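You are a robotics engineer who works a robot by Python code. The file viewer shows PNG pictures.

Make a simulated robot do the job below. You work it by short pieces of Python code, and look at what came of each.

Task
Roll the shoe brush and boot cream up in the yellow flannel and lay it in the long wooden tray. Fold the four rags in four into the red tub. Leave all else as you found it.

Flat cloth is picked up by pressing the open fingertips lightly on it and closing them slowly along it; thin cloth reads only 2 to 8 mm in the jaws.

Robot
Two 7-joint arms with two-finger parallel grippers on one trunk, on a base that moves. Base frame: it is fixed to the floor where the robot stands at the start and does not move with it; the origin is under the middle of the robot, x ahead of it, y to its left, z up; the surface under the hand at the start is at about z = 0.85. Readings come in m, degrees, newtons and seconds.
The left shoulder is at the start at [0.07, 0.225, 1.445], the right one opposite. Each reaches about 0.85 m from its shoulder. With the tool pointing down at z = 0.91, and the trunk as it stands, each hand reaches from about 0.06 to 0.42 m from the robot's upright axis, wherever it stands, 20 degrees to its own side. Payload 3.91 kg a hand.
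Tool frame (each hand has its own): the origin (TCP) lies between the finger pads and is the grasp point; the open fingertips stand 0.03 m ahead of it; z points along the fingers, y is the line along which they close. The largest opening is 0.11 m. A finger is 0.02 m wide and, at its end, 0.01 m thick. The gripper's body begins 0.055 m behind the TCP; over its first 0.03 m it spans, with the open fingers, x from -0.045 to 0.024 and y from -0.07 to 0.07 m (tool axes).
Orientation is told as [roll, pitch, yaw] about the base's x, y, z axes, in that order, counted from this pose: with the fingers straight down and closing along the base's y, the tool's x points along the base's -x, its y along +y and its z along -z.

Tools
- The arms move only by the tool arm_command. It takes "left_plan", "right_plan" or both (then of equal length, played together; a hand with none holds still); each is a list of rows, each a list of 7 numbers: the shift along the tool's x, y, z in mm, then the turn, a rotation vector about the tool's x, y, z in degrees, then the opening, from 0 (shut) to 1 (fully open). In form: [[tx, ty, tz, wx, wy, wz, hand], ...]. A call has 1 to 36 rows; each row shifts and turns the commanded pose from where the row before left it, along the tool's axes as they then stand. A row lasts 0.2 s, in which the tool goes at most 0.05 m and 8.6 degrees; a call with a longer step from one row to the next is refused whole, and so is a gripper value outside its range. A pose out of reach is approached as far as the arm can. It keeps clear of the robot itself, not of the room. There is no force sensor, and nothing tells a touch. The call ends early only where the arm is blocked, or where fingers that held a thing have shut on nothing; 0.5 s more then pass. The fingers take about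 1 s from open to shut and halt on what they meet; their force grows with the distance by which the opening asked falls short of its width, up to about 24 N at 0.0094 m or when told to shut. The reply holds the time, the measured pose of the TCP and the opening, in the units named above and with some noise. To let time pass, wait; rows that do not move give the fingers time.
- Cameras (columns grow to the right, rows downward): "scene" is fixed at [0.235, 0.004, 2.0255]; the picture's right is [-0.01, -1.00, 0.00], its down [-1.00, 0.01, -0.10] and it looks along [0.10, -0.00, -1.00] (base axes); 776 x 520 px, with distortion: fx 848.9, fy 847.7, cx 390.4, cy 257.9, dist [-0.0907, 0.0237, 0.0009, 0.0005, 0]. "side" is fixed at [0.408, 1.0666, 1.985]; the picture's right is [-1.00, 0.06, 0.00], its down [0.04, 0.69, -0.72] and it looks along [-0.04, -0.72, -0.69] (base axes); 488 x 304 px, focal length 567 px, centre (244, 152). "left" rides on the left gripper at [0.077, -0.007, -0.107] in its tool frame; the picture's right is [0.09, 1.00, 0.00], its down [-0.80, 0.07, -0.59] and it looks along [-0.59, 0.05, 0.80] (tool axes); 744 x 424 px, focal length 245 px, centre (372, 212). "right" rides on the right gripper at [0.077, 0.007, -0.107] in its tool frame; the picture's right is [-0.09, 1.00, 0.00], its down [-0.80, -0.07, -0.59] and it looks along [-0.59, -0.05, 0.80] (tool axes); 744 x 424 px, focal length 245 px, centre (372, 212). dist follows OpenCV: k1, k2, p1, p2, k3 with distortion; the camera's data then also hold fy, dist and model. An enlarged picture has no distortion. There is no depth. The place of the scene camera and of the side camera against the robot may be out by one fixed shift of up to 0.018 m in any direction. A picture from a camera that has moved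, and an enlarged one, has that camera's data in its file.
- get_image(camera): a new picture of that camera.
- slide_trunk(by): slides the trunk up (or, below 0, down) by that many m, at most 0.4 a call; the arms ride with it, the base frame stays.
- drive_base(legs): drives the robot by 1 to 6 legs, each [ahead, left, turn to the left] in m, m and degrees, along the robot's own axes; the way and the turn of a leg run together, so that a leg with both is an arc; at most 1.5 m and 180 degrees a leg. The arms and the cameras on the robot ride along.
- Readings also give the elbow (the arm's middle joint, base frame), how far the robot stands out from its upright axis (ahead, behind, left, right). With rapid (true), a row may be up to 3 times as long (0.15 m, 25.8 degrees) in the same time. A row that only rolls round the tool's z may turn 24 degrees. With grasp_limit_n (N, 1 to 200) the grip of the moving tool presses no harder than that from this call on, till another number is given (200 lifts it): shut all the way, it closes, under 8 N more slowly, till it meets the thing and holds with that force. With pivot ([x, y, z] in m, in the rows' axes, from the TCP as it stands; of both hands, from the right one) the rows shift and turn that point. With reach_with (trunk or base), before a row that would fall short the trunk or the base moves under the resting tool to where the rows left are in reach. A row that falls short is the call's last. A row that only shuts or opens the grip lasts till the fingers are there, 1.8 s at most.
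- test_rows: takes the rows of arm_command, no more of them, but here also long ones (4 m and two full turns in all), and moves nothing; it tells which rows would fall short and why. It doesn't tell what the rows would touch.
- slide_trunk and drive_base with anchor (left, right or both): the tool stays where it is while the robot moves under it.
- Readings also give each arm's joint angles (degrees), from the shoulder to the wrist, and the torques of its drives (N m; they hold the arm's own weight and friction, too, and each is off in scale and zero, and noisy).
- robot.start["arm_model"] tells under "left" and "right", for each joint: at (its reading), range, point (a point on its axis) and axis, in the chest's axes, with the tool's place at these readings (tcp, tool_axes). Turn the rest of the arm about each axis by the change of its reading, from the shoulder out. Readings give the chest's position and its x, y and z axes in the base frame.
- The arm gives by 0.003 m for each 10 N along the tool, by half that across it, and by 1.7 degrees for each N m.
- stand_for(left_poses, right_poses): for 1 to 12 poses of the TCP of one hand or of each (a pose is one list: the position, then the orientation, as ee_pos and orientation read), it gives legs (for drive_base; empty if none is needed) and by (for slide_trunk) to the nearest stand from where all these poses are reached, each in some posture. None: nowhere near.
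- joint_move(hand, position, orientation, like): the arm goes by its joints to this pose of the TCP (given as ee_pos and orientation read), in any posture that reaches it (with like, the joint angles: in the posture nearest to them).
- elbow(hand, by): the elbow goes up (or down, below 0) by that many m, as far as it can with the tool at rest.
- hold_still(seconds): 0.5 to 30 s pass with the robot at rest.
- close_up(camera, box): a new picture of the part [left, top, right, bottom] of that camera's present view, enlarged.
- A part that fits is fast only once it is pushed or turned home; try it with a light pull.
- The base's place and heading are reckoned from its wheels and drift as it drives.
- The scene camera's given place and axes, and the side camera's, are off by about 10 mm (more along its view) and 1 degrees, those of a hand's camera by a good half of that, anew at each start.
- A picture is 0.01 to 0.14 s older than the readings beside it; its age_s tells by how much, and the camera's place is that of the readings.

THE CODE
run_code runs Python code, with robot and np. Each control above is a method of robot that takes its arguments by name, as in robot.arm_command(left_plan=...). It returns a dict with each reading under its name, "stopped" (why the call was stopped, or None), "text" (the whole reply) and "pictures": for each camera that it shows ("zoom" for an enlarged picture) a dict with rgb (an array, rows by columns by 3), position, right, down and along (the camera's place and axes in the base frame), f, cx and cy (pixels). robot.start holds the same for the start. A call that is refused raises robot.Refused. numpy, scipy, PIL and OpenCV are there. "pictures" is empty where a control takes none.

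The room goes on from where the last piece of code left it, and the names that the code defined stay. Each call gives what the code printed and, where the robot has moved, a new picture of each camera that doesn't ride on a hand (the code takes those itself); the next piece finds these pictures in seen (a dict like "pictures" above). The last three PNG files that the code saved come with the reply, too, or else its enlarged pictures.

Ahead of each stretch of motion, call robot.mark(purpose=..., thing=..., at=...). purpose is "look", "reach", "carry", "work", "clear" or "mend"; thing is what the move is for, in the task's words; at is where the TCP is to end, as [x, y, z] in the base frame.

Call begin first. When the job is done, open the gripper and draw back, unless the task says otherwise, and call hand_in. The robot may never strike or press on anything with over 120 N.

Request:
begin()

```text
The code runs in /workdir/runs/start0.
time_s: 0.0
left_ee_pos: [0.5625, 0.2457, 1.0003]
left_orientation: [0.1, 0.1, -0.2]
left_gripper_width: 0.11
left_joint angles: [21.6, 0.9, 2.2, 74.5, -0.1, -96.1, -2.5]
left_joint torques: [15.2, 0.34, 0.16, 8.83, -0.12, 0.08, 0.31]
left_elbow: [0.199, 0.231, 1.174]
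right_ee_pos: [0.4028, -0.1856, 0.9732]
right_orientation: [0.0, 0.1, 0.0]
right_gripper_width: 0.11
right_joint angles: [-9.2, 1.2, -6.8, 105.5, 0.1, -96.1, 6.8]
right_joint torques: [7.3, -0.69, 0.87, 7.76, -0.07, -0.13, 0.17]
right_elbow: [0.042, -0.229, 1.146]
trunk travel left (down, up): [-0.94, 0.0]
robot x, y, heading: [0.0017, 0.0034, 0.2]
stands out: [0.61, 0.26, 0.32, 0.28]
chest position: [0.0048, 0.0002, 1.4448]
chest axes: [[1.0, 0.0, -0.0033], [0.0, 1.0, -0.0002], [0.0033, 0.0002, 1.0]]
at 0 s; pictures: scene, side
```

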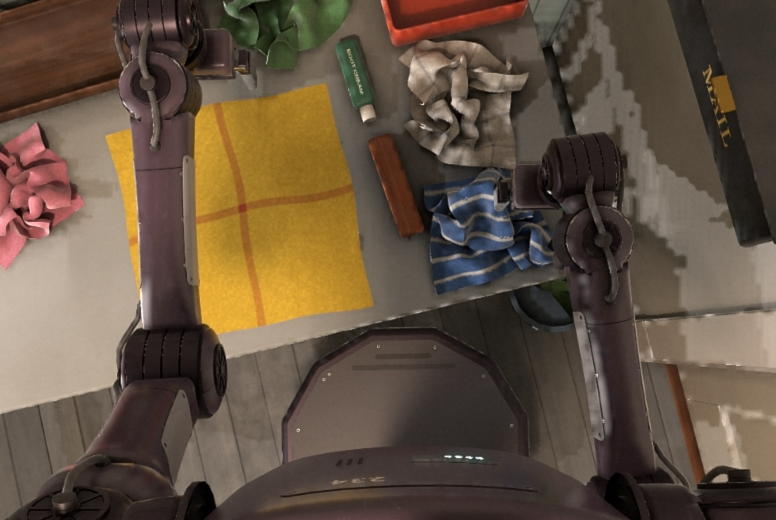

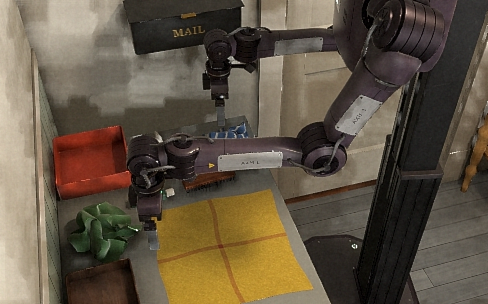

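```python
from PIL import Image
import cv2, json
def save(p,name,scale=1):
    im=Image.fromarray(p['rgb'])
    if scale!=1: im=im.resize((int(im.width*scale),int(im.height*scale)),Image.LANCZOS)
    im.save(name)
print(robot.start.keys())
print(robot.start['text'])
print(robot.start['arm_model'])
P={}
for c in ['left','right','scene','side']:
    r=robot.get_image(camera=c)
    P[c]=r['pictures'][c]
    print(c,{k:v for k,v in P[c].items() if k!='rgb'})
save(P['left'],'l.png',1.5);save(P['right'],'r.png',1.5);save(P['scene'],'s.png',2)
```

```text
dict_keys(['stopped', 'text', 'time_s', 'left_ee_pos', 'left_orientation', 'left_gripper_width', 'left_joint angles', 'left_joint torques', 'left_elbow', 'right_ee_pos', 'right_orientation', 'right_gripper_width', 'right_joint angles', 'right_joint torques', 'right_elbow', 'trunk travel left (down, up)', 'robot x, y, heading', 'stands out', 'chest position', 'chest axes', 'pictures', 'arm_model'])
time_s: 0.0
left_ee_pos: [0.5625, 0.2457, 1.0003]
left_orientation: [0.1, 0.1, -0.2]
left_gripper_width: 0.11
left_joint angles: [21.6, 0.9, 2.2, 74.5, -0.1, -96.1, -2.5]
left_joint torques: [15.2, 0.34, 0.16, 8.83, -0.12, 0.08, 0.31]
left_elbow: [0.199, 0.231, 1.174]
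right_ee_pos: [0.4028, -0.1856, 0.9732]
right_orientation: [0.0, 0.1, 0.0]
right_gripper_width: 0.11
right_joint angles: [-9.2, 1.2, -6.8, 105.5, 0.1, -96.1, 6.8]
right_joint torques: [7.3, -0.69, 0.87, 7.76, -0.07, -0.13, 0.17]
right_elbow: [0.042, -0.229, 1.146]
trunk travel left (down, up): [-0.94, 0.0]
robot x, y, heading: [0.0017, 0.0034, 0.2]
stands out: [0.61, 0.26, 0.32, 0.28]
chest position: [0.0048, 0.0002, 1.4448]
chest axes: [[1.0, 0.0, -0.0033], [0.0, 1.0, -0.0002], [0.0033, 0.0002, 1.0]]
{'left': {'at': [21.62, 0.92, 2.19, 74.53, -0.06, -96.07, -2.52], 'range': [[-66.0, 170.0], [-23.0, 147.0], [-147.0, 147.0], [2.0, 144.0], [-84.0, 84.0], [-115.0, 115.0], [-172.0, 172.0]], 'point': [[0.0652, 0.1548, 0.0004], [0.0652, 0.2248, 0.0004], [0.0987, 0.2262, -0.0831], [0.1952, 0.2304, -0.2706], [0.4804, 0.2422, -0.2589], [0.5549, 0.2452, -0.2506], [0.5552, 0.2452, -0.3056]], 'axis': [[0.0, -1.0, -0.0002], [0.9284, -0.0001, 0.3716], [-0.3716, -0.0162, 0.9283], [0.0414, -0.9991, -0.0009], [-0.1107, -0.0055, 0.9938], [0.0403, -0.9992, -0.001], [-0.005, -0.0012, 1.0]], 'slides': [False, False, False, False, False, False, False], 'tcp': [0.5559, 0.2454, -0.4406], 'tool_axes': [[-1.0, 0.0037, -0.005], [0.0037, 1.0, 0.0012], [0.005, 0.0012, -1.0]]}, 'right': {'at': [-9.19, 1.15, -6.79, 105.46, 0.11, -96.08, 6.77], 'range': [[-66.0, 170.0], [-23.0, 147.0], [-147.0, 147.0], [2.0, 144.0], [-84.0, 84.0], [-115.0, 115.0], [-172.0, 172.0]], 'point': [[0.0652, -0.1552, 0.0004], [0.0652, -0.2252, 0.0004], [0.0511, -0.227, -0.0885], [0.0379, -0.2289, -0.299], [0.3213, -0.1946, -0.2872], [0.3953, -0.1858, -0.2788], [0.3956, -0.1859, -0.3338]], 'axis': [[0.0, -1.0, -0.0002], [-0.9877, 0.0, 0.1564], [-0.1564, -0.0199, -0.9875], [0.1198, -0.9928, 0.0011], [0.1107, 0.0123, -0.9938], [0.1179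, -0.993, 0.0008], [0.0055, -0.0002, -1.0]], 'slides': [False, False, False, False, False, False, False], 'tcp': [0.3964, -0.1859, -0.4688], 'tool_axes': [[-1.0, -0.0001, -0.0055], [-0.0001, 1.0, -0.0002], [0.0055, -0.0002, -1.0]]}}
left {'position': array([0.4848, 0.2385, 1.1074]), 'right': array([-8.500e-02,  9.963e-01,  4.000e-04]), 'down': array([0.8026, 0.0682, 0.5926]), 'along': array([ 0.5904,  0.0507, -0.8054]), 'f': 244.7, 'cx': 372.0, 'cy': 212.0, 'age_s': 0.034}
right {'position': array([ 0.3258, -0.1795,  1.0809]), 'right': array([ 0.0871,  0.9962, -0.0012]), 'down': array([ 0.8022, -0.0694,  0.593 ]), 'along': array([ 0.5907, -0.0527, -0.8053]), 'f': 244.7, 'cx': 372.0, 'cy': 212.0, 'age_s': 0.018}
scene {'position': array([0.235 , 0.004 , 2.0255]), 'right': array([-0.0147, -0.9999,  0.    ]), 'down': array([-0.9952,  0.0146, -0.097 ]), 'along': array([ 0.097 , -0.0014, -0.9953]), 'f': 848.9, 'cx': 390.4, 'cy': 257.9, 'fy': 847.7, 'dist': array([-0.0907,  0.0237,  0.0009,  0.0005,  0.    ]), 'model': 'radial', 'age_s': 0.042}
side {'position': array([0.408 , 1.0666, 1.985 ]), 'right': array([-0.9983,  0.0581,  0.    ]), 'down': array([ 0.04  ,  0.6876, -0.725 ]), 'along': array([-0.0421, -0.7237, -0.6888]), 'f': 567.3, 'cx': 244.0, 'cy': 152.0, 'age_s': 0.028}
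at 0 s; pictures: l.png, r.png, s.png
```

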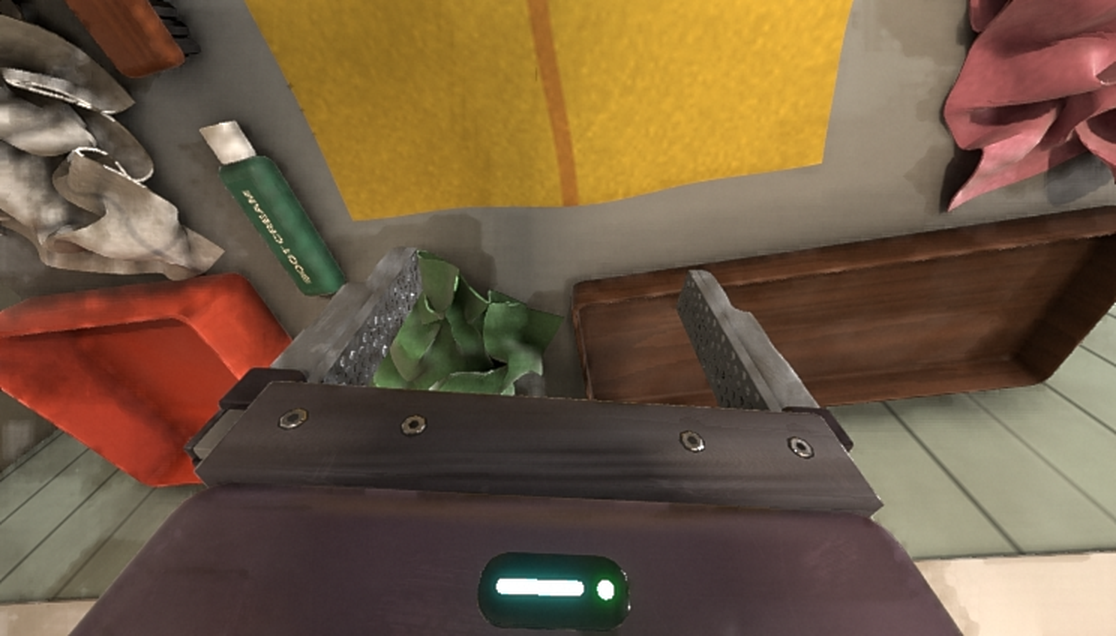

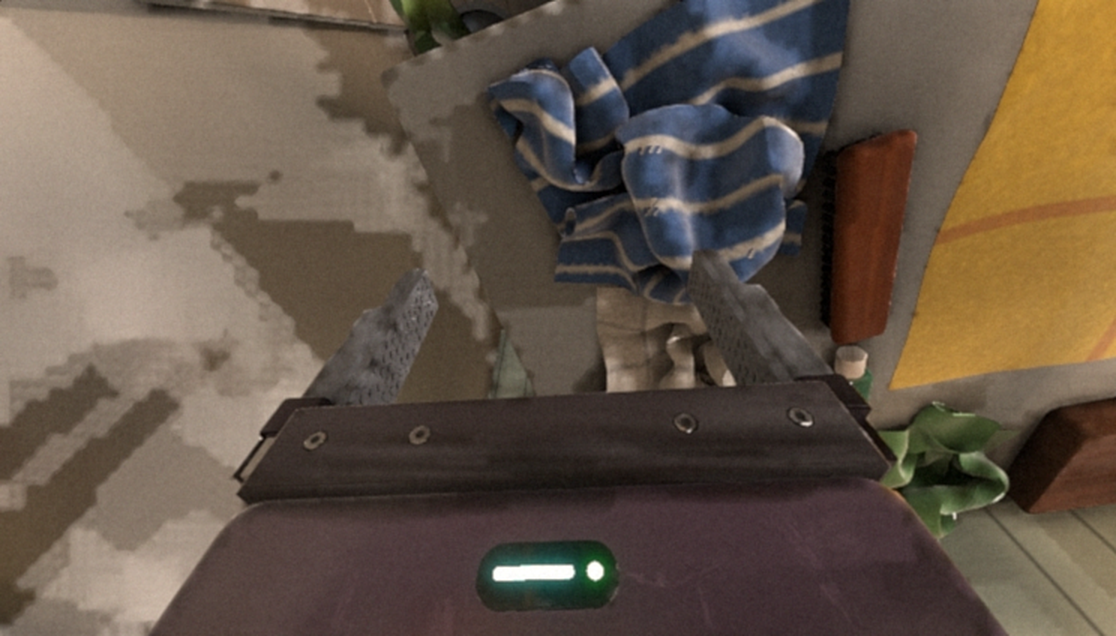

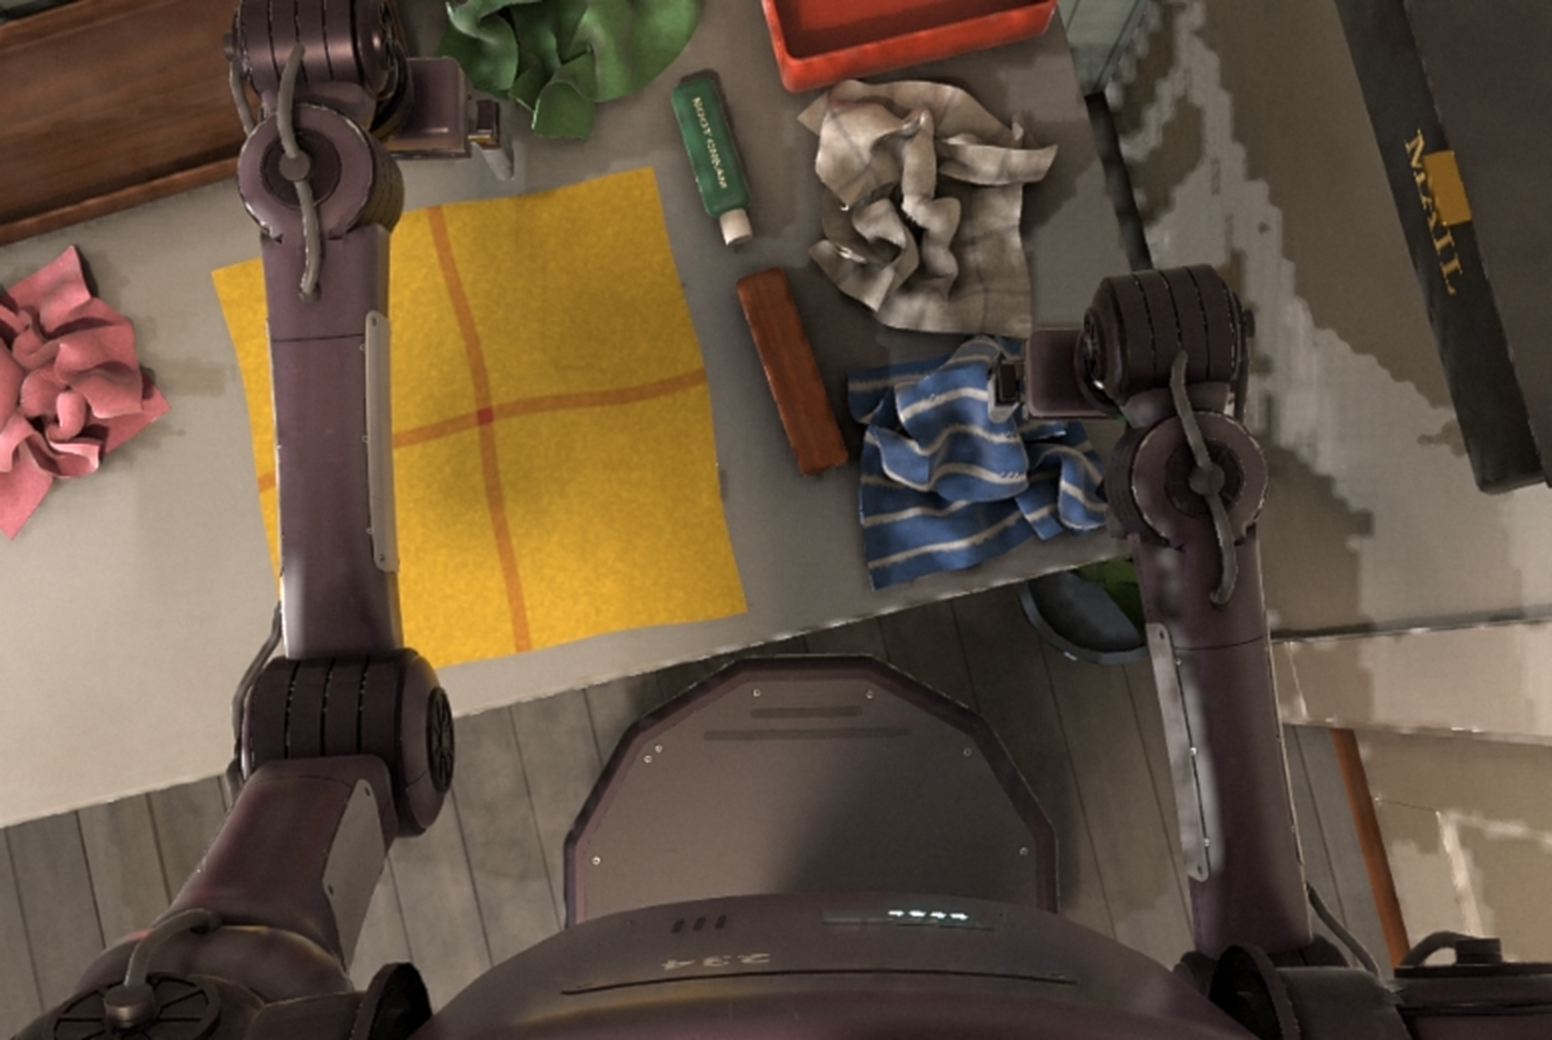

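```python
from scipy.spatial.transform import Rotation as Rot
def camR(p): return np.array([p['right'],p['down'],p['along']],float)
def proj(p,X):
    X=np.asarray(X,float); sh=X.shape[:-1]
    c=(X.reshape(-1,3)-np.array(p['position']))@camR(p).T
    z=np.maximum(c[:,2],1e-4)
    x=c[:,0]/z;y=c[:,1]/z
    if 'dist' in p and p['dist'] is not None:
        k1,k2,p1,p2,k3=p['dist']; r2=x*x+y*y
        d=1+k1*r2+k2*r2**2+k3*r2**3
        x,y=x*d+2*p1*x*y+p2*(r2+2*x*x), y*d+p1*(r2+2*y*y)+2*p2*x*y
    u=p['f']*x+p['cx']; v=p.get('fy',p['f'])*y+p['cy']
    u[c[:,2]<0.01]=-1e4
    return np.stack([u,v],-1).reshape(sh+(2,))
def ray(p,u,v):
    fy=p.get('fy',p['f'])
    if 'dist' in p and p['dist'] is not None:
        K=np.array([[p['f'],0,p['cx']],[0,fy,p['cy']],[0,0,1]])
        x,y=cv2.undistortPoints(np.array([[[u,v]]],float),K,np.array(p['dist'],float))[0,0]
    else: x,y=(u-p['cx'])/p['f'],(v-p['cy'])/fy
    d=np.array([x,y,1])@camR(p)
    return np.array(p['position'],float),d/np.linalg.norm(d)
def onz(p,u,v,z=0.85):
    o,d=ray(p,u,v); return o+d*(z-o[2])/d[2]
def tri(obs):
    A=np.zeros((3,3));b=np.zeros(3);rs=[]
    for p,u,v in obs:
        o,d=ray(p,u,v);M=np.eye(3)-np.outer(d,d);A+=M;b+=M@o;rs.append((o,M))
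    X=np.linalg.solve(A,b)
    return X,[round(float(np.linalg.norm(M@(X-o))),4) for o,M in rs]
def ortho(p,xr=(0.1,0.95),yr=(-0.4,0.8),z=0.85,res=0.001,grid=0.05,name=None):
    xs=np.arange(xr[1],xr[0],-res); ys=np.arange(yr[1],yr[0],-res)
    X=np.stack(list(np.meshgrid(xs,ys,indexing='ij'))+[np.full((len(xs),len(ys)),z)],-1)
    uv=proj(p,X).astype(np.float32)
    im=cv2.remap(np.ascontiguousarray(p['rgb']),uv[...,0],uv[...,1],cv2.INTER_CUBIC)
    if grid:
        ov=im.copy()
        for x in np.arange(np.ceil(xr[0]/grid)*grid,xr[1],grid):
            r=int(round((xr[1]-x)/res)); cv2.line(ov,(0,r),(im.shape[1],r),(255,255,255),1)
        for y in np.arange(np.ceil(yr[0]/grid)*grid,yr[1],grid):
            c=int(round((yr[1]-y)/res)); cv2.line(ov,(c,0),(c,im.shape[0]),(255,255,255),1)
        im=cv2.addWeighted(ov,0.25,im,0.75,0)
        for x in np.arange(np.ceil(xr[0]/grid)*grid,xr[1],grid):
            r=int(round((xr[1]-x)/res)); cv2.putText(im,'%.2f'%x,(2,r-2),0,0.4,(0,255,255),1)
        for y in np.arange(np.ceil(yr[0]/grid)*grid,yr[1],grid):
            c=int(round((yr[1]-y)/res)); cv2.putText(im,'%.2f'%y,(c+2,12),0,0.4,(0,255,255),1)
    if name: Image.fromarray(im).save(name)
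    return im
ortho(P['scene'],name='a.png');ortho(P['side'],name='b.png');ortho(P['left'],name='c.png')
```

```text
at 0 s; pictures: a.png, b.png, c.png
```

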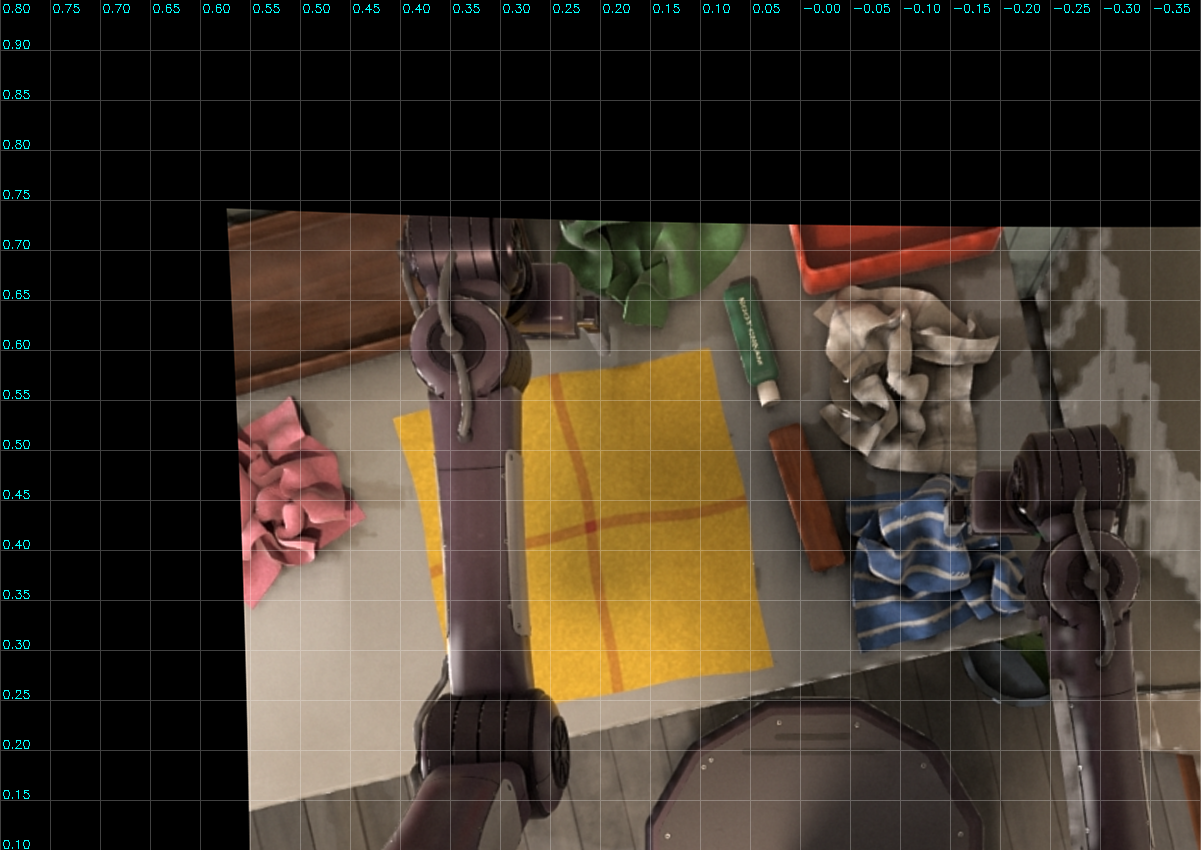

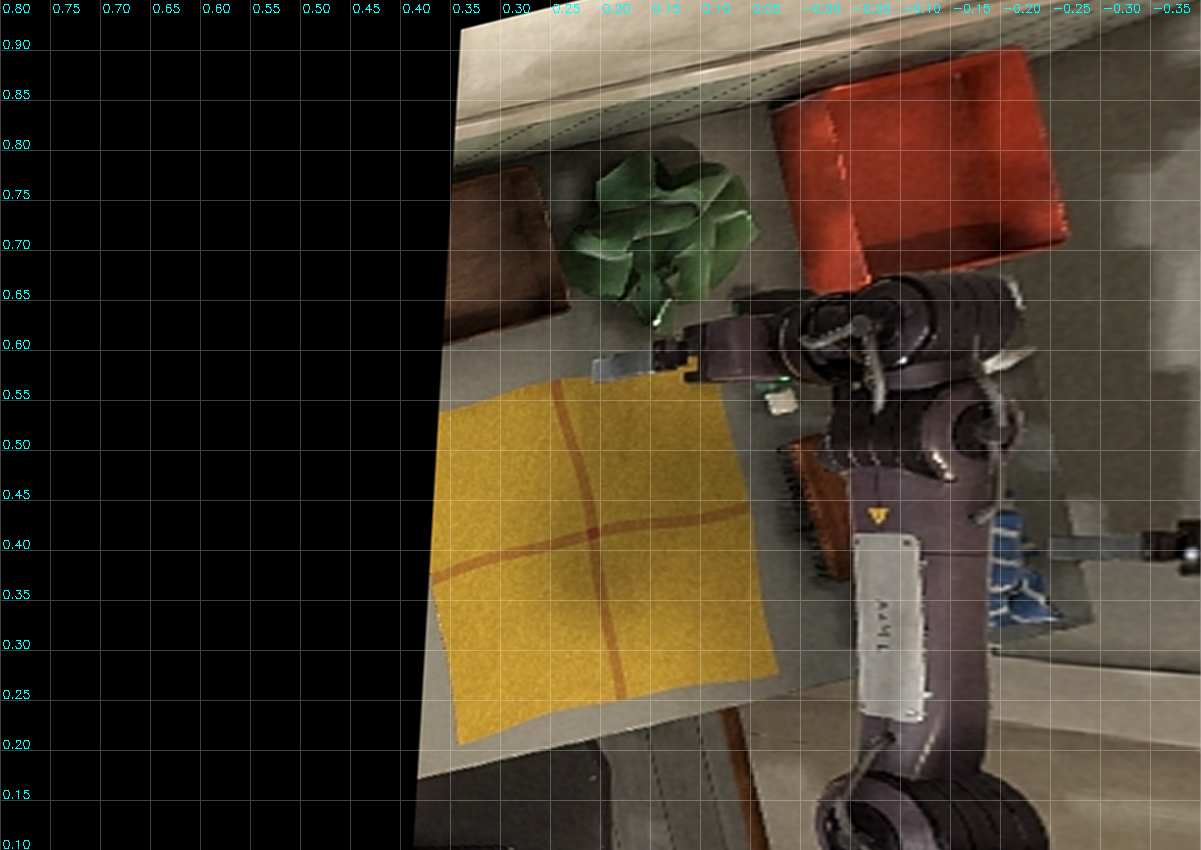

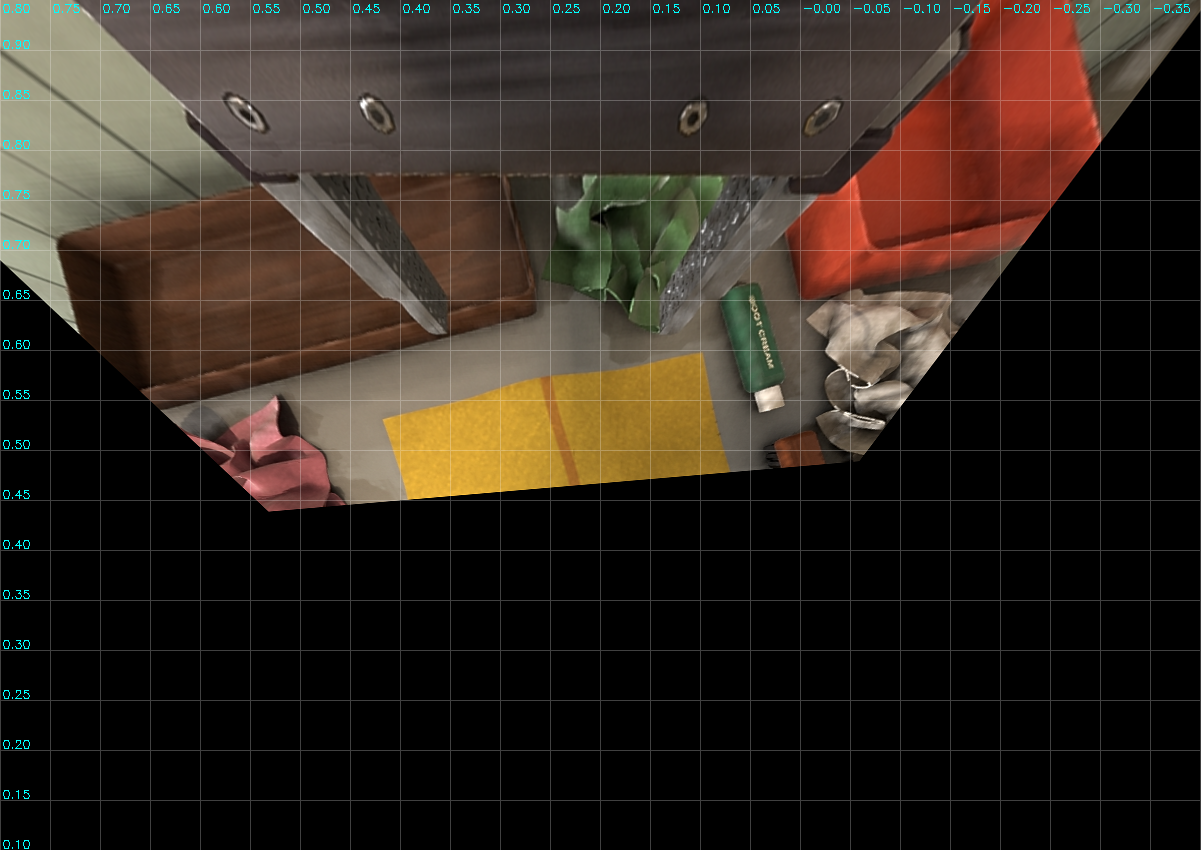

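```python
Z={}
Z['a']=robot.close_up(camera='scene',box=[320,20,570,300])['pictures']['zoom']
Z['b']=robot.close_up(camera='side',box=[40,100,280,304])['pictures']['zoom']
Z['c']=robot.close_up(camera='scene',box=[0,80,160,290])['pictures']['zoom']
for k in Z: print(Z[k]['rgb'].shape,{a:b for a,b in Z[k].items() if a!='rgb'}); save(Z[k],'z%s.png'%k)
```

```text
(519, 776, 3) {'position': array([0.235 , 0.004 , 2.0255]), 'right': array([-0.0147, -0.9999,  0.    ]), 'down': array([-0.9952,  0.0146, -0.097 ]), 'along': array([ 0.097 , -0.0014, -0.9953]), 'f': 1556.2, 'cx': 286.5, 'cy': 441.9, 'age_s': 0.042}
(304, 488, 3) {'position': array([0.408 , 1.0666, 1.985 ]), 'right': array([-0.9983,  0.0581,  0.    ]), 'down': array([ 0.04  ,  0.6876, -0.725 ]), 'along': array([-0.0421, -0.7237, -0.6888]), 'f': 845.3, 'cx': 363.6, 'cy': 77.5, 'age_s': 0.028}
(519, 776, 3) {'position': array([0.235 , 0.004 , 2.0255]), 'right': array([-0.0147, -0.9999,  0.    ]), 'down': array([-0.9952,  0.0146, -0.097 ]), 'along': array([ 0.097 , -0.0014, -0.9953]), 'f': 2049.1, 'cx': 975.9, 'cy': 440.7, 'age_s': 0.042}
at 0 s; pictures: za.png, zb.png, zc.png
```

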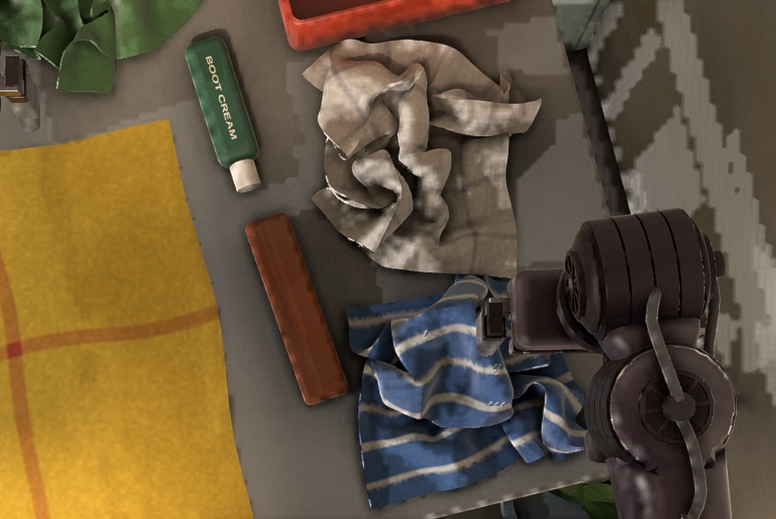

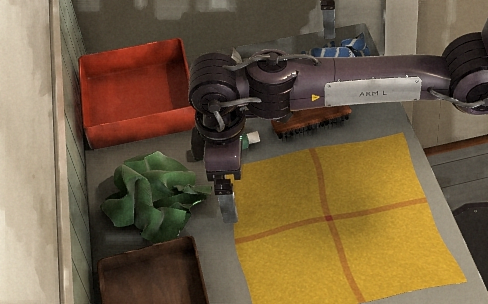

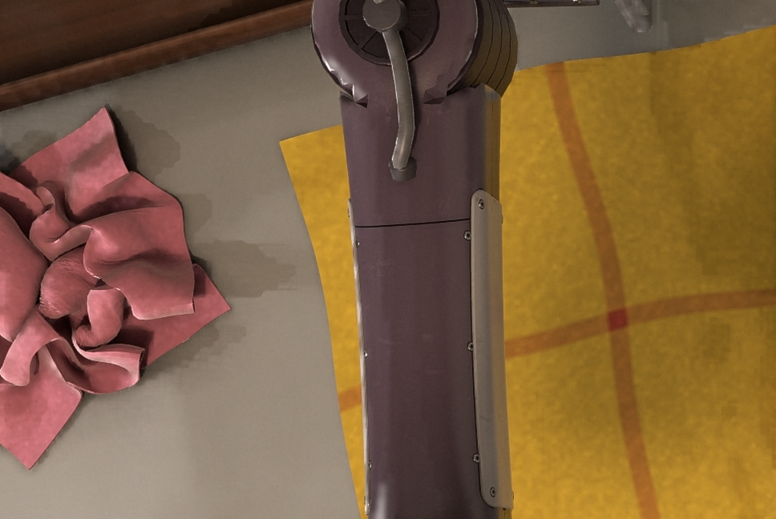

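```python
from scipy.optimize import least_squares
AM=robot.start['arm_model']
def fk(h,q,full=False):
    m=AM[h];R=np.eye(3);t=np.zeros(3);pts=[]
    for i in range(7):
        a=np.array(m['axis'][i]);a=a/np.linalg.norm(a);p=np.array(m['point'][i])
        pts.append(R@p+t)
        Ri=Rot.from_rotvec(a*np.radians(q[i]-m['at'][i])).as_matrix()
        t=t+R@(p-Ri@p);R=R@Ri
    T=R@np.array(m['tcp'])+t; A=R@np.array(m['tool_axes']).T
    return (T,A,pts) if full else (T,A)
R0=np.diag([-1.,1,-1])
def Rrpy(o): return Rot.from_euler('xyz',o,degrees=True).as_matrix()@R0
def ik(h,p,R,q0=None,marg=3):
    m=AM[h];rg=np.array(m['range']);q0=np.array(m['at'] if q0 is None else q0,float)
    q0=np.clip(q0,rg[:,0]+marg+.1,rg[:,1]-marg-.1)
    def f(q):
        T,A=fk(h,q)
        return np.r_[(T-p)*1000,np.degrees(Rot.from_matrix(A@R.T).as_rotvec())*3,(q-q0)*0.003]
    s=least_squares(f,q0,bounds=(rg[:,0]+marg,rg[:,1]-marg),max_nfev=60)
    return s.x,np.linalg.norm(s.fun[:6])
# features: (scene px in 2x picture, left px in 1.5x picture, right px)
S,L,Rr,D=P['scene'],P['left'],P['right'],P['side']
print('flannel far right',tri([(S,654/2,167/2),(L,354/1.5,220/1.5),(Rr,890/1.5,389/1.5)]))
print('flannel far left',tri([(S,212/2,271/2),(L,822/1.5,162/1.5)]))
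print('brush near left top',tri([(S,803/2,474/2),(Rr,914/1.5,131/1.5)]))
print('brush near right top',tri([(S,848/2,462/2),(Rr,850/1.5,146/1.5)]))
print('brush far right top',tri([(S,780/2,267/2),(Rr,842/1.5,342/1.5),(L,128/1.5,77/1.5)]))
print('brush far left top',tri([(S,738/2,280/2),(Rr,886/1.5,335/1.5),(L,183/1.5,62/1.5)]))
print('tube text B',tri([(S,698/2,101/2),(L,306/1.5,279/1.5)]),'M',tri([(S,724/2,185/2),(L,246/1.5,194/1.5)]))
print('tub near left rim',tri([(S,787/2,84/2),(L,240/1.5,277/1.5)]))
e1=onz(S,0,828/2);e2=onz(S,1120/2,558/2);print(e1,e2,np.degrees(np.arctan2(e2[0]-e1[0],e1[1]-e2[1])))
save(robot.close_up(camera='left',box=[20,0,260,200])['pictures']['zoom'],'a.png')
save(robot.close_up(camera='right',box=[480,70,680,290])['pictures']['zoom'],'b.png')
save(P['side'],'c.png',3)
```

```text
flannel far right (array([0.59977629, 0.09477173, 0.84968012]), [0.0058, 0.0039, 0.0032])
flannel far left (array([0.52420956, 0.39543942, 0.88233592]), [0.0007, 0.0007])
brush near left top (array([ 0.37341852, -0.01291162,  0.88624425]), [0.0008, 0.0008])
brush near right top (array([ 0.37888313, -0.04298617,  0.88897299]), [0.0028, 0.0028])
brush far right top (array([0.51763852, 0.00695264, 0.87420833]), [0.0072, 0.0049, 0.0036])
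brush far left top (array([0.51014357, 0.03645967, 0.87336824]), [0.0071, 0.0044, 0.0061])
tube text B (array([0.64540903, 0.0566794 , 0.86076878]), [0.0006, 0.0006]) M (array([0.58180885, 0.03878558, 0.8624217 ]), [0.0016, 0.0016])
tub near left rim (array([ 0.6601319 , -0.00746392,  0.84593681]), [0.0028, 0.0028])
[0.13849908 0.55094501 0.85      ] [ 0.31657028 -0.23336722  0.85      ] 12.791652062900544
at 0 s; pictures: a.png, b.png, c.png
```

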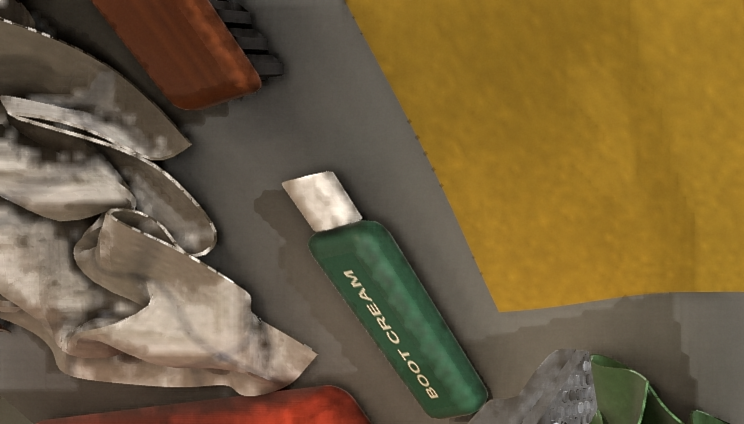

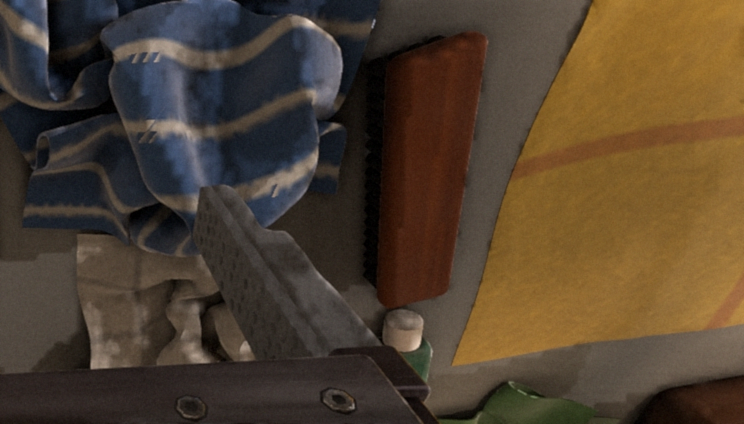

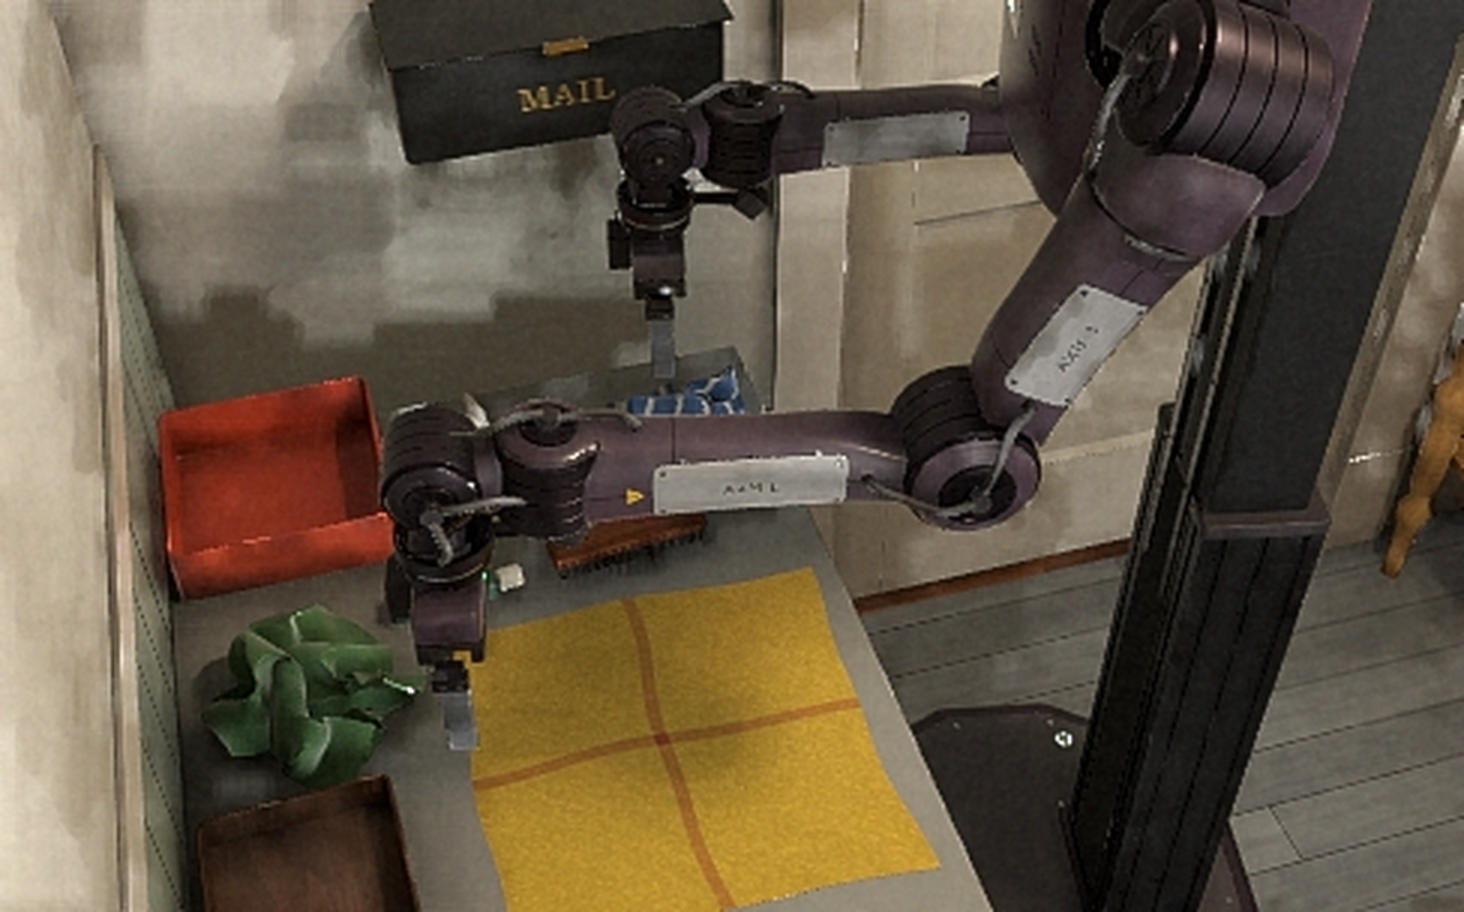

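```python
TH=np.radians(12.8)
RT=Rot.from_euler('z',TH).as_matrix()   # table->base
def T2B(p): return RT@np.asarray(p,float)
def B2T(p): return RT.T@np.asarray(p,float)
def Rt(yaw=0,lean=0,side=0):
    # table frame; lean>0: fingers point away from robot ; side>0: fingers point to +v
    return Rot.from_euler('x',side,degrees=True).as_matrix()@Rot.from_euler('y',-lean,degrees=True).as_matrix()@Rot.from_euler('z',yaw,degrees=True).as_matrix()@R0
print(Rt(0,30)[:,2],Rt(0,0,30)[:,2],Rt(-90)[:,0])
for n,p in dict(flC=onz(S,486/2,416/2),fFR=onz(S,654/2,167/2),fFL=onz(S,212/2,271/2),fNR=onz(S,748/2,611/2),fNL=onz(D,939/3,866/3),e1=e1,e2=e2,
   trayNR=onz(L,572/1.5,298/1.5,.885),trayFL=onz(L,1042/1.5,385/1.5,.885),trayFR=onz(D,198/3,825/3,.885),trayNR2=onz(D,388/3,777/3,.885),
   tubFL=onz(D,172/3,555/3,.915),tubFR=onz(D,162/3,415/3,.915),tubNR=onz(D,363/3,379/3,.915),tubNLb=onz(S,787/2,88/2),tubFLb=onz(D,180/3,598/3)).items(): print(n,B2T(p).round(3))
tests=[('right',(.435,-.10,.885),0,0),('right',(.615,-.085,.885),0,0),('right',(.49,.18,.885),90,0),('right',(.6,.02,.88),90,0),('left',(.6,.21,.88),-90,0),
('right',(.295,.02,.88),90,0),('left',(.295,.21,.88),-90,0),('right',(.3,.02,1.15),90,0),('right',(.745,.23,.89),90,30),('right',(.745,.23,.89),90,20),('left',(.745,.39,.89),-90,20),('right',(.72,-.26,.89),0,25),('right',(.72,-.26,.89),0,10),('right',(.345,-.25,.89),0,0),('left',(.555,.45,.89),0,0),('right',(.7,0,.89),0,10)]
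for vb in (0.12,0.2):
  for cz in (1.2,1.26,1.32):
    print(vb,cz,[round(ik(h,np.array(p)-[0.005,vb,cz],Rt(y,l))[1]) for h,p,y,l in tests])
```

```text
[ 0.5        0.        -0.8660254] [ 0.         0.5       -0.8660254] [-2.22044605e-16  1.00000000e+00  0.00000000e+00]
flC [0.459 0.109 0.85 ]
fFR [ 0.606 -0.046  0.85 ]
fFL [0.609 0.278 0.85 ]
fNR [ 0.282 -0.037  0.85 ]
fNL [0.276 0.288 0.85 ]
e1 [0.257 0.507 0.85 ]
e2 [ 0.257 -0.298  0.85 ]
trayNR [0.671 0.115 0.885]
trayFL [0.817 0.51  0.885]
trayFR [0.818 0.117 0.885]
trayNR2 [0.673 0.113 0.885]
tubFL [ 0.818 -0.147  0.915]
tubFR [ 0.819 -0.334  0.915]
tubNR [ 0.631 -0.333  0.915]
tubNLb [ 0.641 -0.152  0.85 ]
tubFLb [ 0.825 -0.158  0.85 ]
0.12 1.2 [26, 0, 4, 0, 0, 18, 18, 188, 24, 41, 0, 0, 0, 27, 10, 0]
0.12 1.26 [0, 0, 0, 0, 0, 0, 0, 155, 35, 50, 0, 0, 0, 1, 0, 0]
0.12 1.32 [0, 0, 0, 0, 0, 0, 0, 116, 51, 64, 0, 0, 14, 0, 0, 0]
0.2 1.2 [26, 0, 15, 0, 0, 16, 23, 206, 0, 10, 0, 0, 7, 28, 13, 0]
0.2 1.26 [0, 0, 0, 0, 0, 0, 0, 171, 4, 20, 0, 0, 17, 2, 0, 0]
0.2 1.32 [0, 0, 0, 0, 0, 0, 0, 131, 21, 36, 0, 5, 31, 0, 0, 0]
at 0 s; pictures: none, as the robot has not moved
```

```python
PICS={0:dict(P)}
ST={0:robot.start}
robot.mark(purpose='reach',thing='shoe brush',at=[0.394,0.083,0.973])
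r=robot.drive_base(legs=[[-0.028,0.178,12.6]]);print(r['text'])
r=robot.slide_trunk(by=-0.13,anchor='both');print(r['text'])
def snap(cams=('scene','side','left','right')):
    global last
    d={}
    for c in cams:
        rr=robot.get_image(camera=c); d[c]=rr['pictures'][c]
    k=max(PICS)+1;PICS[k]=d;ST[k]=rr;last=rr
    print('snap',k)
    return d
d=snap();print(last.keys())
print({k:v for k,v in d['scene'].items() if k!='rgb'})
save(d['left'],'a.png',1.5);save(d['right'],'b.png',1.5)
```

```text
time_s: 2.1
left_ee_pos: [0.4484, 0.5401, 1.0001]
left_orientation: [0.0, 0.2, 12.1]
left_gripper_width: 0.11
left_joint angles: [21.7, 0.9, 2.2, 74.4, -0.1, -96.1, -2.6]
left_joint torques: [15.78, 0.22, -0.07, 8.61, -0.15, 0.2, 0.32]
left_elbow: [0.098, 0.446, 1.174]
right_ee_pos: [0.3844, 0.0846, 0.974]
right_orientation: [-0.1, 0.1, 12.3]
right_gripper_width: 0.11
right_joint angles: [-9.1, 1.2, -6.9, 105.5, 0.1, -96.2, 6.8]
right_joint torques: [7.92, -0.63, 0.84, 7.51, -0.05, -0.12, 0.17]
right_elbow: [0.042, -0.036, 1.146]
trunk travel left (down, up): [-0.94, 0.0]
robot x, y, heading: [-0.0499, 0.1752, 12.2]
stands out: [0.61, 0.26, 0.32, 0.28]
chest position: [-0.0443, 0.1814, 1.4448]
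chest axes: [[0.977, 0.2133, -0.0029], [-0.2133, 0.977, -0.0015], [0.0026, 0.0021, 1.0]]
time_s: 2.7
left_ee_pos: [0.4494, 0.5387, 1.0005]
left_orientation: [0.0, 0.1, 12.1]
left_gripper_width: 0.11
left_joint angles: [21.7, 0.9, 2.2, 74.4, -0.1, -96.1, -2.5]
left_joint torques: [14.85, 0.29, 0.03, 8.88, -0.12, 0.09, 0.32]
left_elbow: [0.098, 0.446, 1.174]
right_ee_pos: [0.3851, 0.0832, 0.9738]
right_orientation: [-0.1, 0.1, 12.3]
right_gripper_width: 0.11
right_joint angles: [-9.1, 1.2, -6.8, 105.5, 0.1, -96.2, 6.8]
right_joint torques: [6.83, -1.08, 0.76, 7.85, -0.06, -0.13, 0.16]
right_elbow: [0.042, -0.036, 1.146]
right hand out of reach, approached as far as the arm can: row 1
trunk travel left (down, up): [-0.94, 0.0]
robot x, y, heading: [-0.0499, 0.1751, 12.2]
stands out: [0.61, 0.26, 0.32, 0.28]
chest position: [-0.0435, 0.1799, 1.4448]
chest axes: [[0.9771, 0.2129, -0.0032], [-0.2129, 0.9771, -0.0004], [0.0031, 0.0011, 1.0]]
snap 1
dict_keys(['stopped', 'text', 'taken', 'pictures'])
{'position': array([0.235 , 0.004 , 2.0255]), 'right': array([-0.0147, -0.9999,  0.    ]), 'down': array([-0.9952,  0.0146, -0.097 ]), 'along': array([ 0.097 , -0.0014, -0.9953]), 'f': 848.9, 'cx': 390.4, 'cy': 257.9, 'fy': 847.7, 'dist': array([-0.0907,  0.0237,  0.0009,  0.0005,  0.    ]), 'model': 'radial', 'age_s': 0.029}
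at 3 s; pictures: scene, side, a.png, b.png
```

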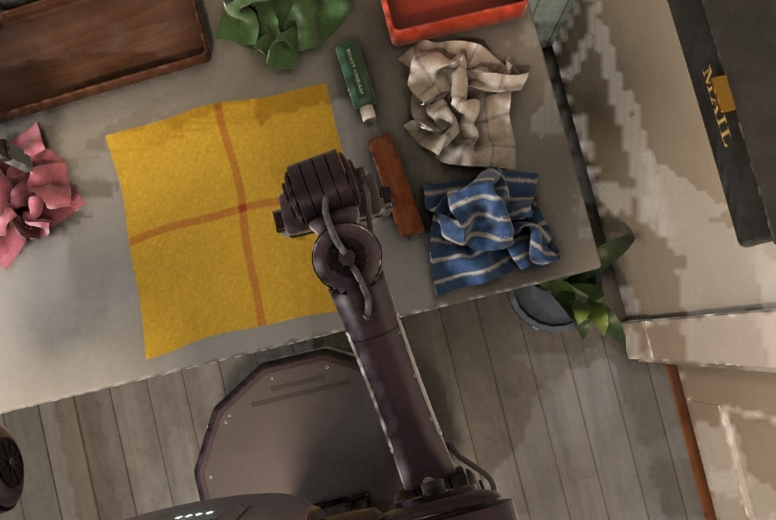

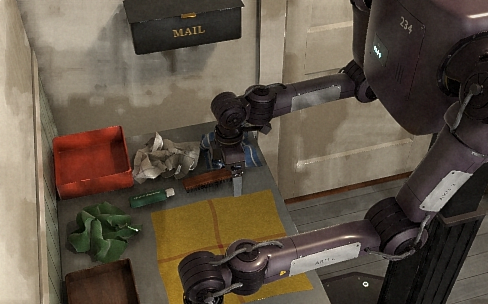

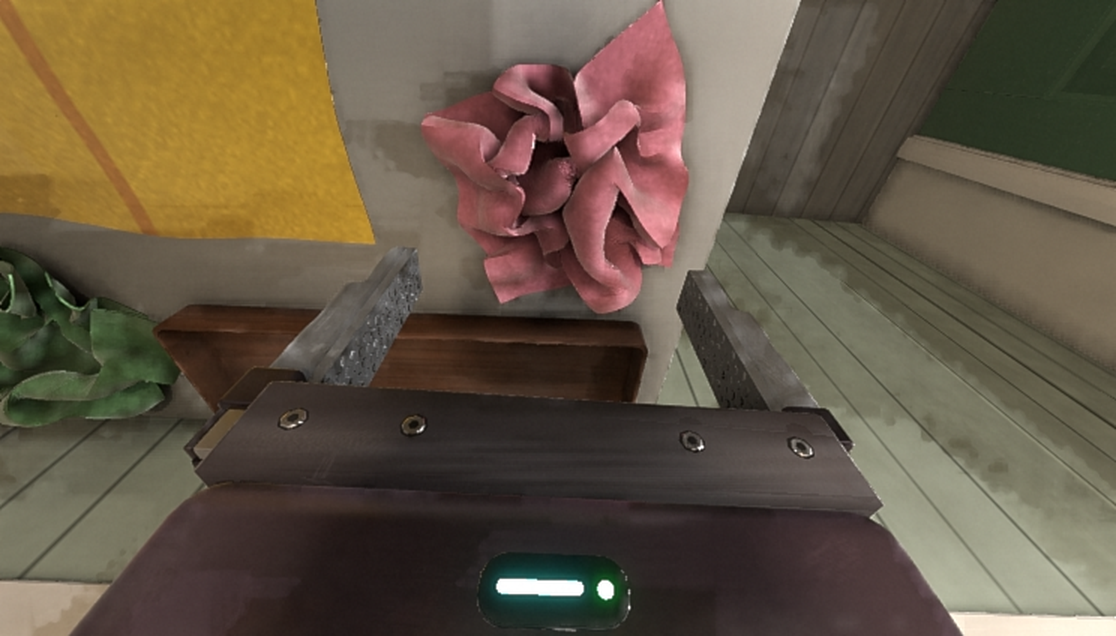

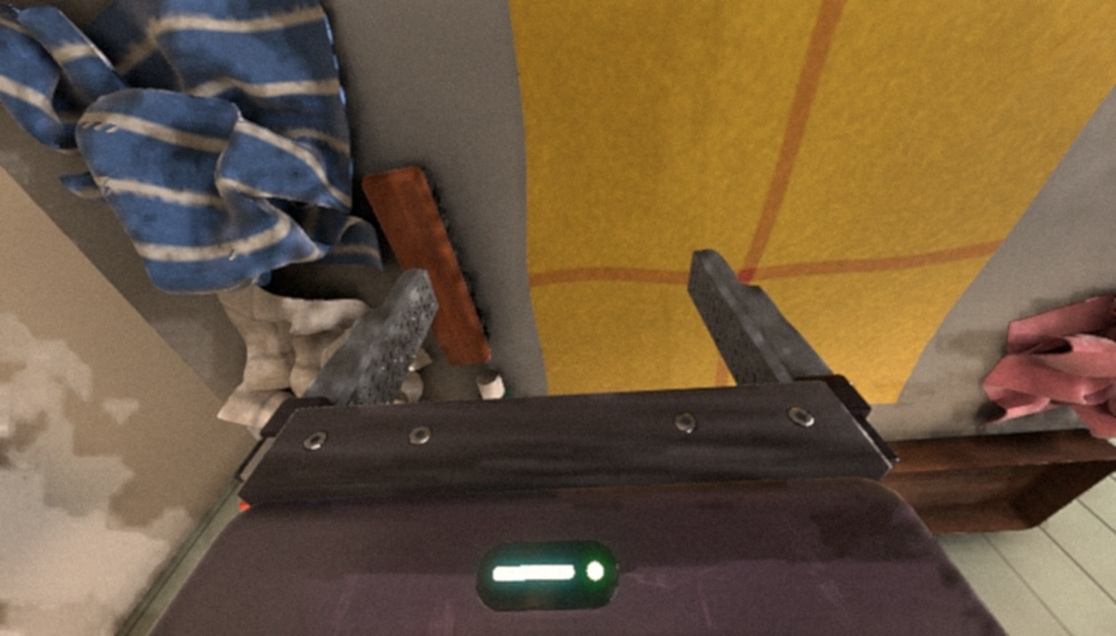

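```python
last=r
print(PICS[1]['left']['position'],PICS[1]['right']['position'])
for cz in (1.30,1.35,1.40):
    print('chest',cz)
    for z in (0.88,0.95,1.02,1.10,1.17):
        row=[]
        for u in (0.3,0.38,0.46,0.54,0.62,0.70):
            ok='--'
            for ln in (0,10,20,30,40,50,60):
                if ik('right',np.array([u,0.05,z])-[-0.003,0.185,cz],Rt(0,ln))[1]<1: ok='%2d'%ln;break
            row.append(ok)
        print(z,row)
```

```text
[0.3748 0.5152 1.1076] [0.3084 0.0727 1.0816]
chest 1.3
0.88 [' 0', ' 0', ' 0', ' 0', ' 0', '10']
0.95 ['10', '10', '10', ' 0', ' 0', '10']
1.02 ['--', '20', '20', '10', ' 0', ' 0']
1.1 ['--', '--', '30', '30', '20', ' 0']
1.17 ['--', '--', '40', '40', '30', ' 0']
chest 1.35
0.88 [' 0', ' 0', ' 0', ' 0', ' 0', '20']
0.95 [' 0', ' 0', ' 0', ' 0', ' 0', '10']
1.02 ['10', '10', '10', '10', ' 0', ' 0']
1.1 ['--', '30', '20', '20', '10', ' 0']
1.17 ['--', '--', '40', '30', '20', ' 0']
chest 1.4
0.88 [' 0', ' 0', ' 0', ' 0', ' 0', '30']
0.95 [' 0', ' 0', ' 0', ' 0', ' 0', '20']
1.02 [' 0', ' 0', ' 0', ' 0', ' 0', '10']
1.1 ['--', '20', '20', '10', ' 0', ' 0']
1.17 ['--', '--', '30', '20', '10', ' 0']
at 3 s; pictures: none, as the robot has not moved
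```

```python
def crops(items,name,half=14,sc=8,ncol=6):
    tiles=[]
    for lab,p,u,v in items:
        M=np.array([[sc,0,-(u-half)*sc],[0,sc,-(v-half)*sc]],float)
        t=cv2.warpAffine(np.ascontiguousarray(p['rgb']),M,(2*half*sc,2*half*sc),flags=cv2.INTER_CUBIC)
        c=half*sc
        for a,b in (((c-20,c),(c-5,c)),((c+5,c),(c+20,c)),((c,c-20),(c,c-5)),((c,c+5),(c,c+20))): cv2.line(t,a,b,(0,255,255),1)
        cv2.putText(t,'%s %.1f %.1f'%(lab,u,v),(2,12),0,0.4,(255,255,255),1);tiles.append(t)
    while len(tiles)%ncol: tiles.append(np.zeros_like(tiles[0]))
    Image.fromarray(np.vstack([np.hstack(tiles[i:i+ncol]) for i in range(0,len(tiles),ncol)])).save(name)
OBS=[('FR',1,'scene',327,83.5),('FL',1,'scene',106,135.5),('NR',1,'scene',374,305.5),('NL',1,'scene',146,359),('C',1,'scene',242.5,208),('MF',1,'scene',217.5,103),('ML',1,'scene',130,242.5),('MR',0,'scene',353,187),('MN',1,'scene',261,326),
('FR',0,'left',236,146.5),('FL',0,'left',548,108),('MF',0,'left',380,137),('FL',1,'left',249,163),('MF',1,'left',97,156),
('FR',0,'right',593,259),('MR',0,'right',625,158),('C',1,'right',497,183),('MR',1,'right',352,187),('ML',1,'right',667,164),('FL',1,'right',598,269),
('FR',1,'side',151,212),('NR',0,'side',271,189),('NL',0,'side',313,288.5),('C',0,'side',220,246),('MR',0,'side',209,200),('MN',0,'side',285,234),('MF',0,'side',158,261.5),('ML',0,'side',241.5,303)]
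crops([('%s%d%s'%(n,k,c[:2]),PICS[k][c],u,v) for n,k,c,u,v in OBS],'a.png')
```

```text
at 3 s; pictures: a.png
```

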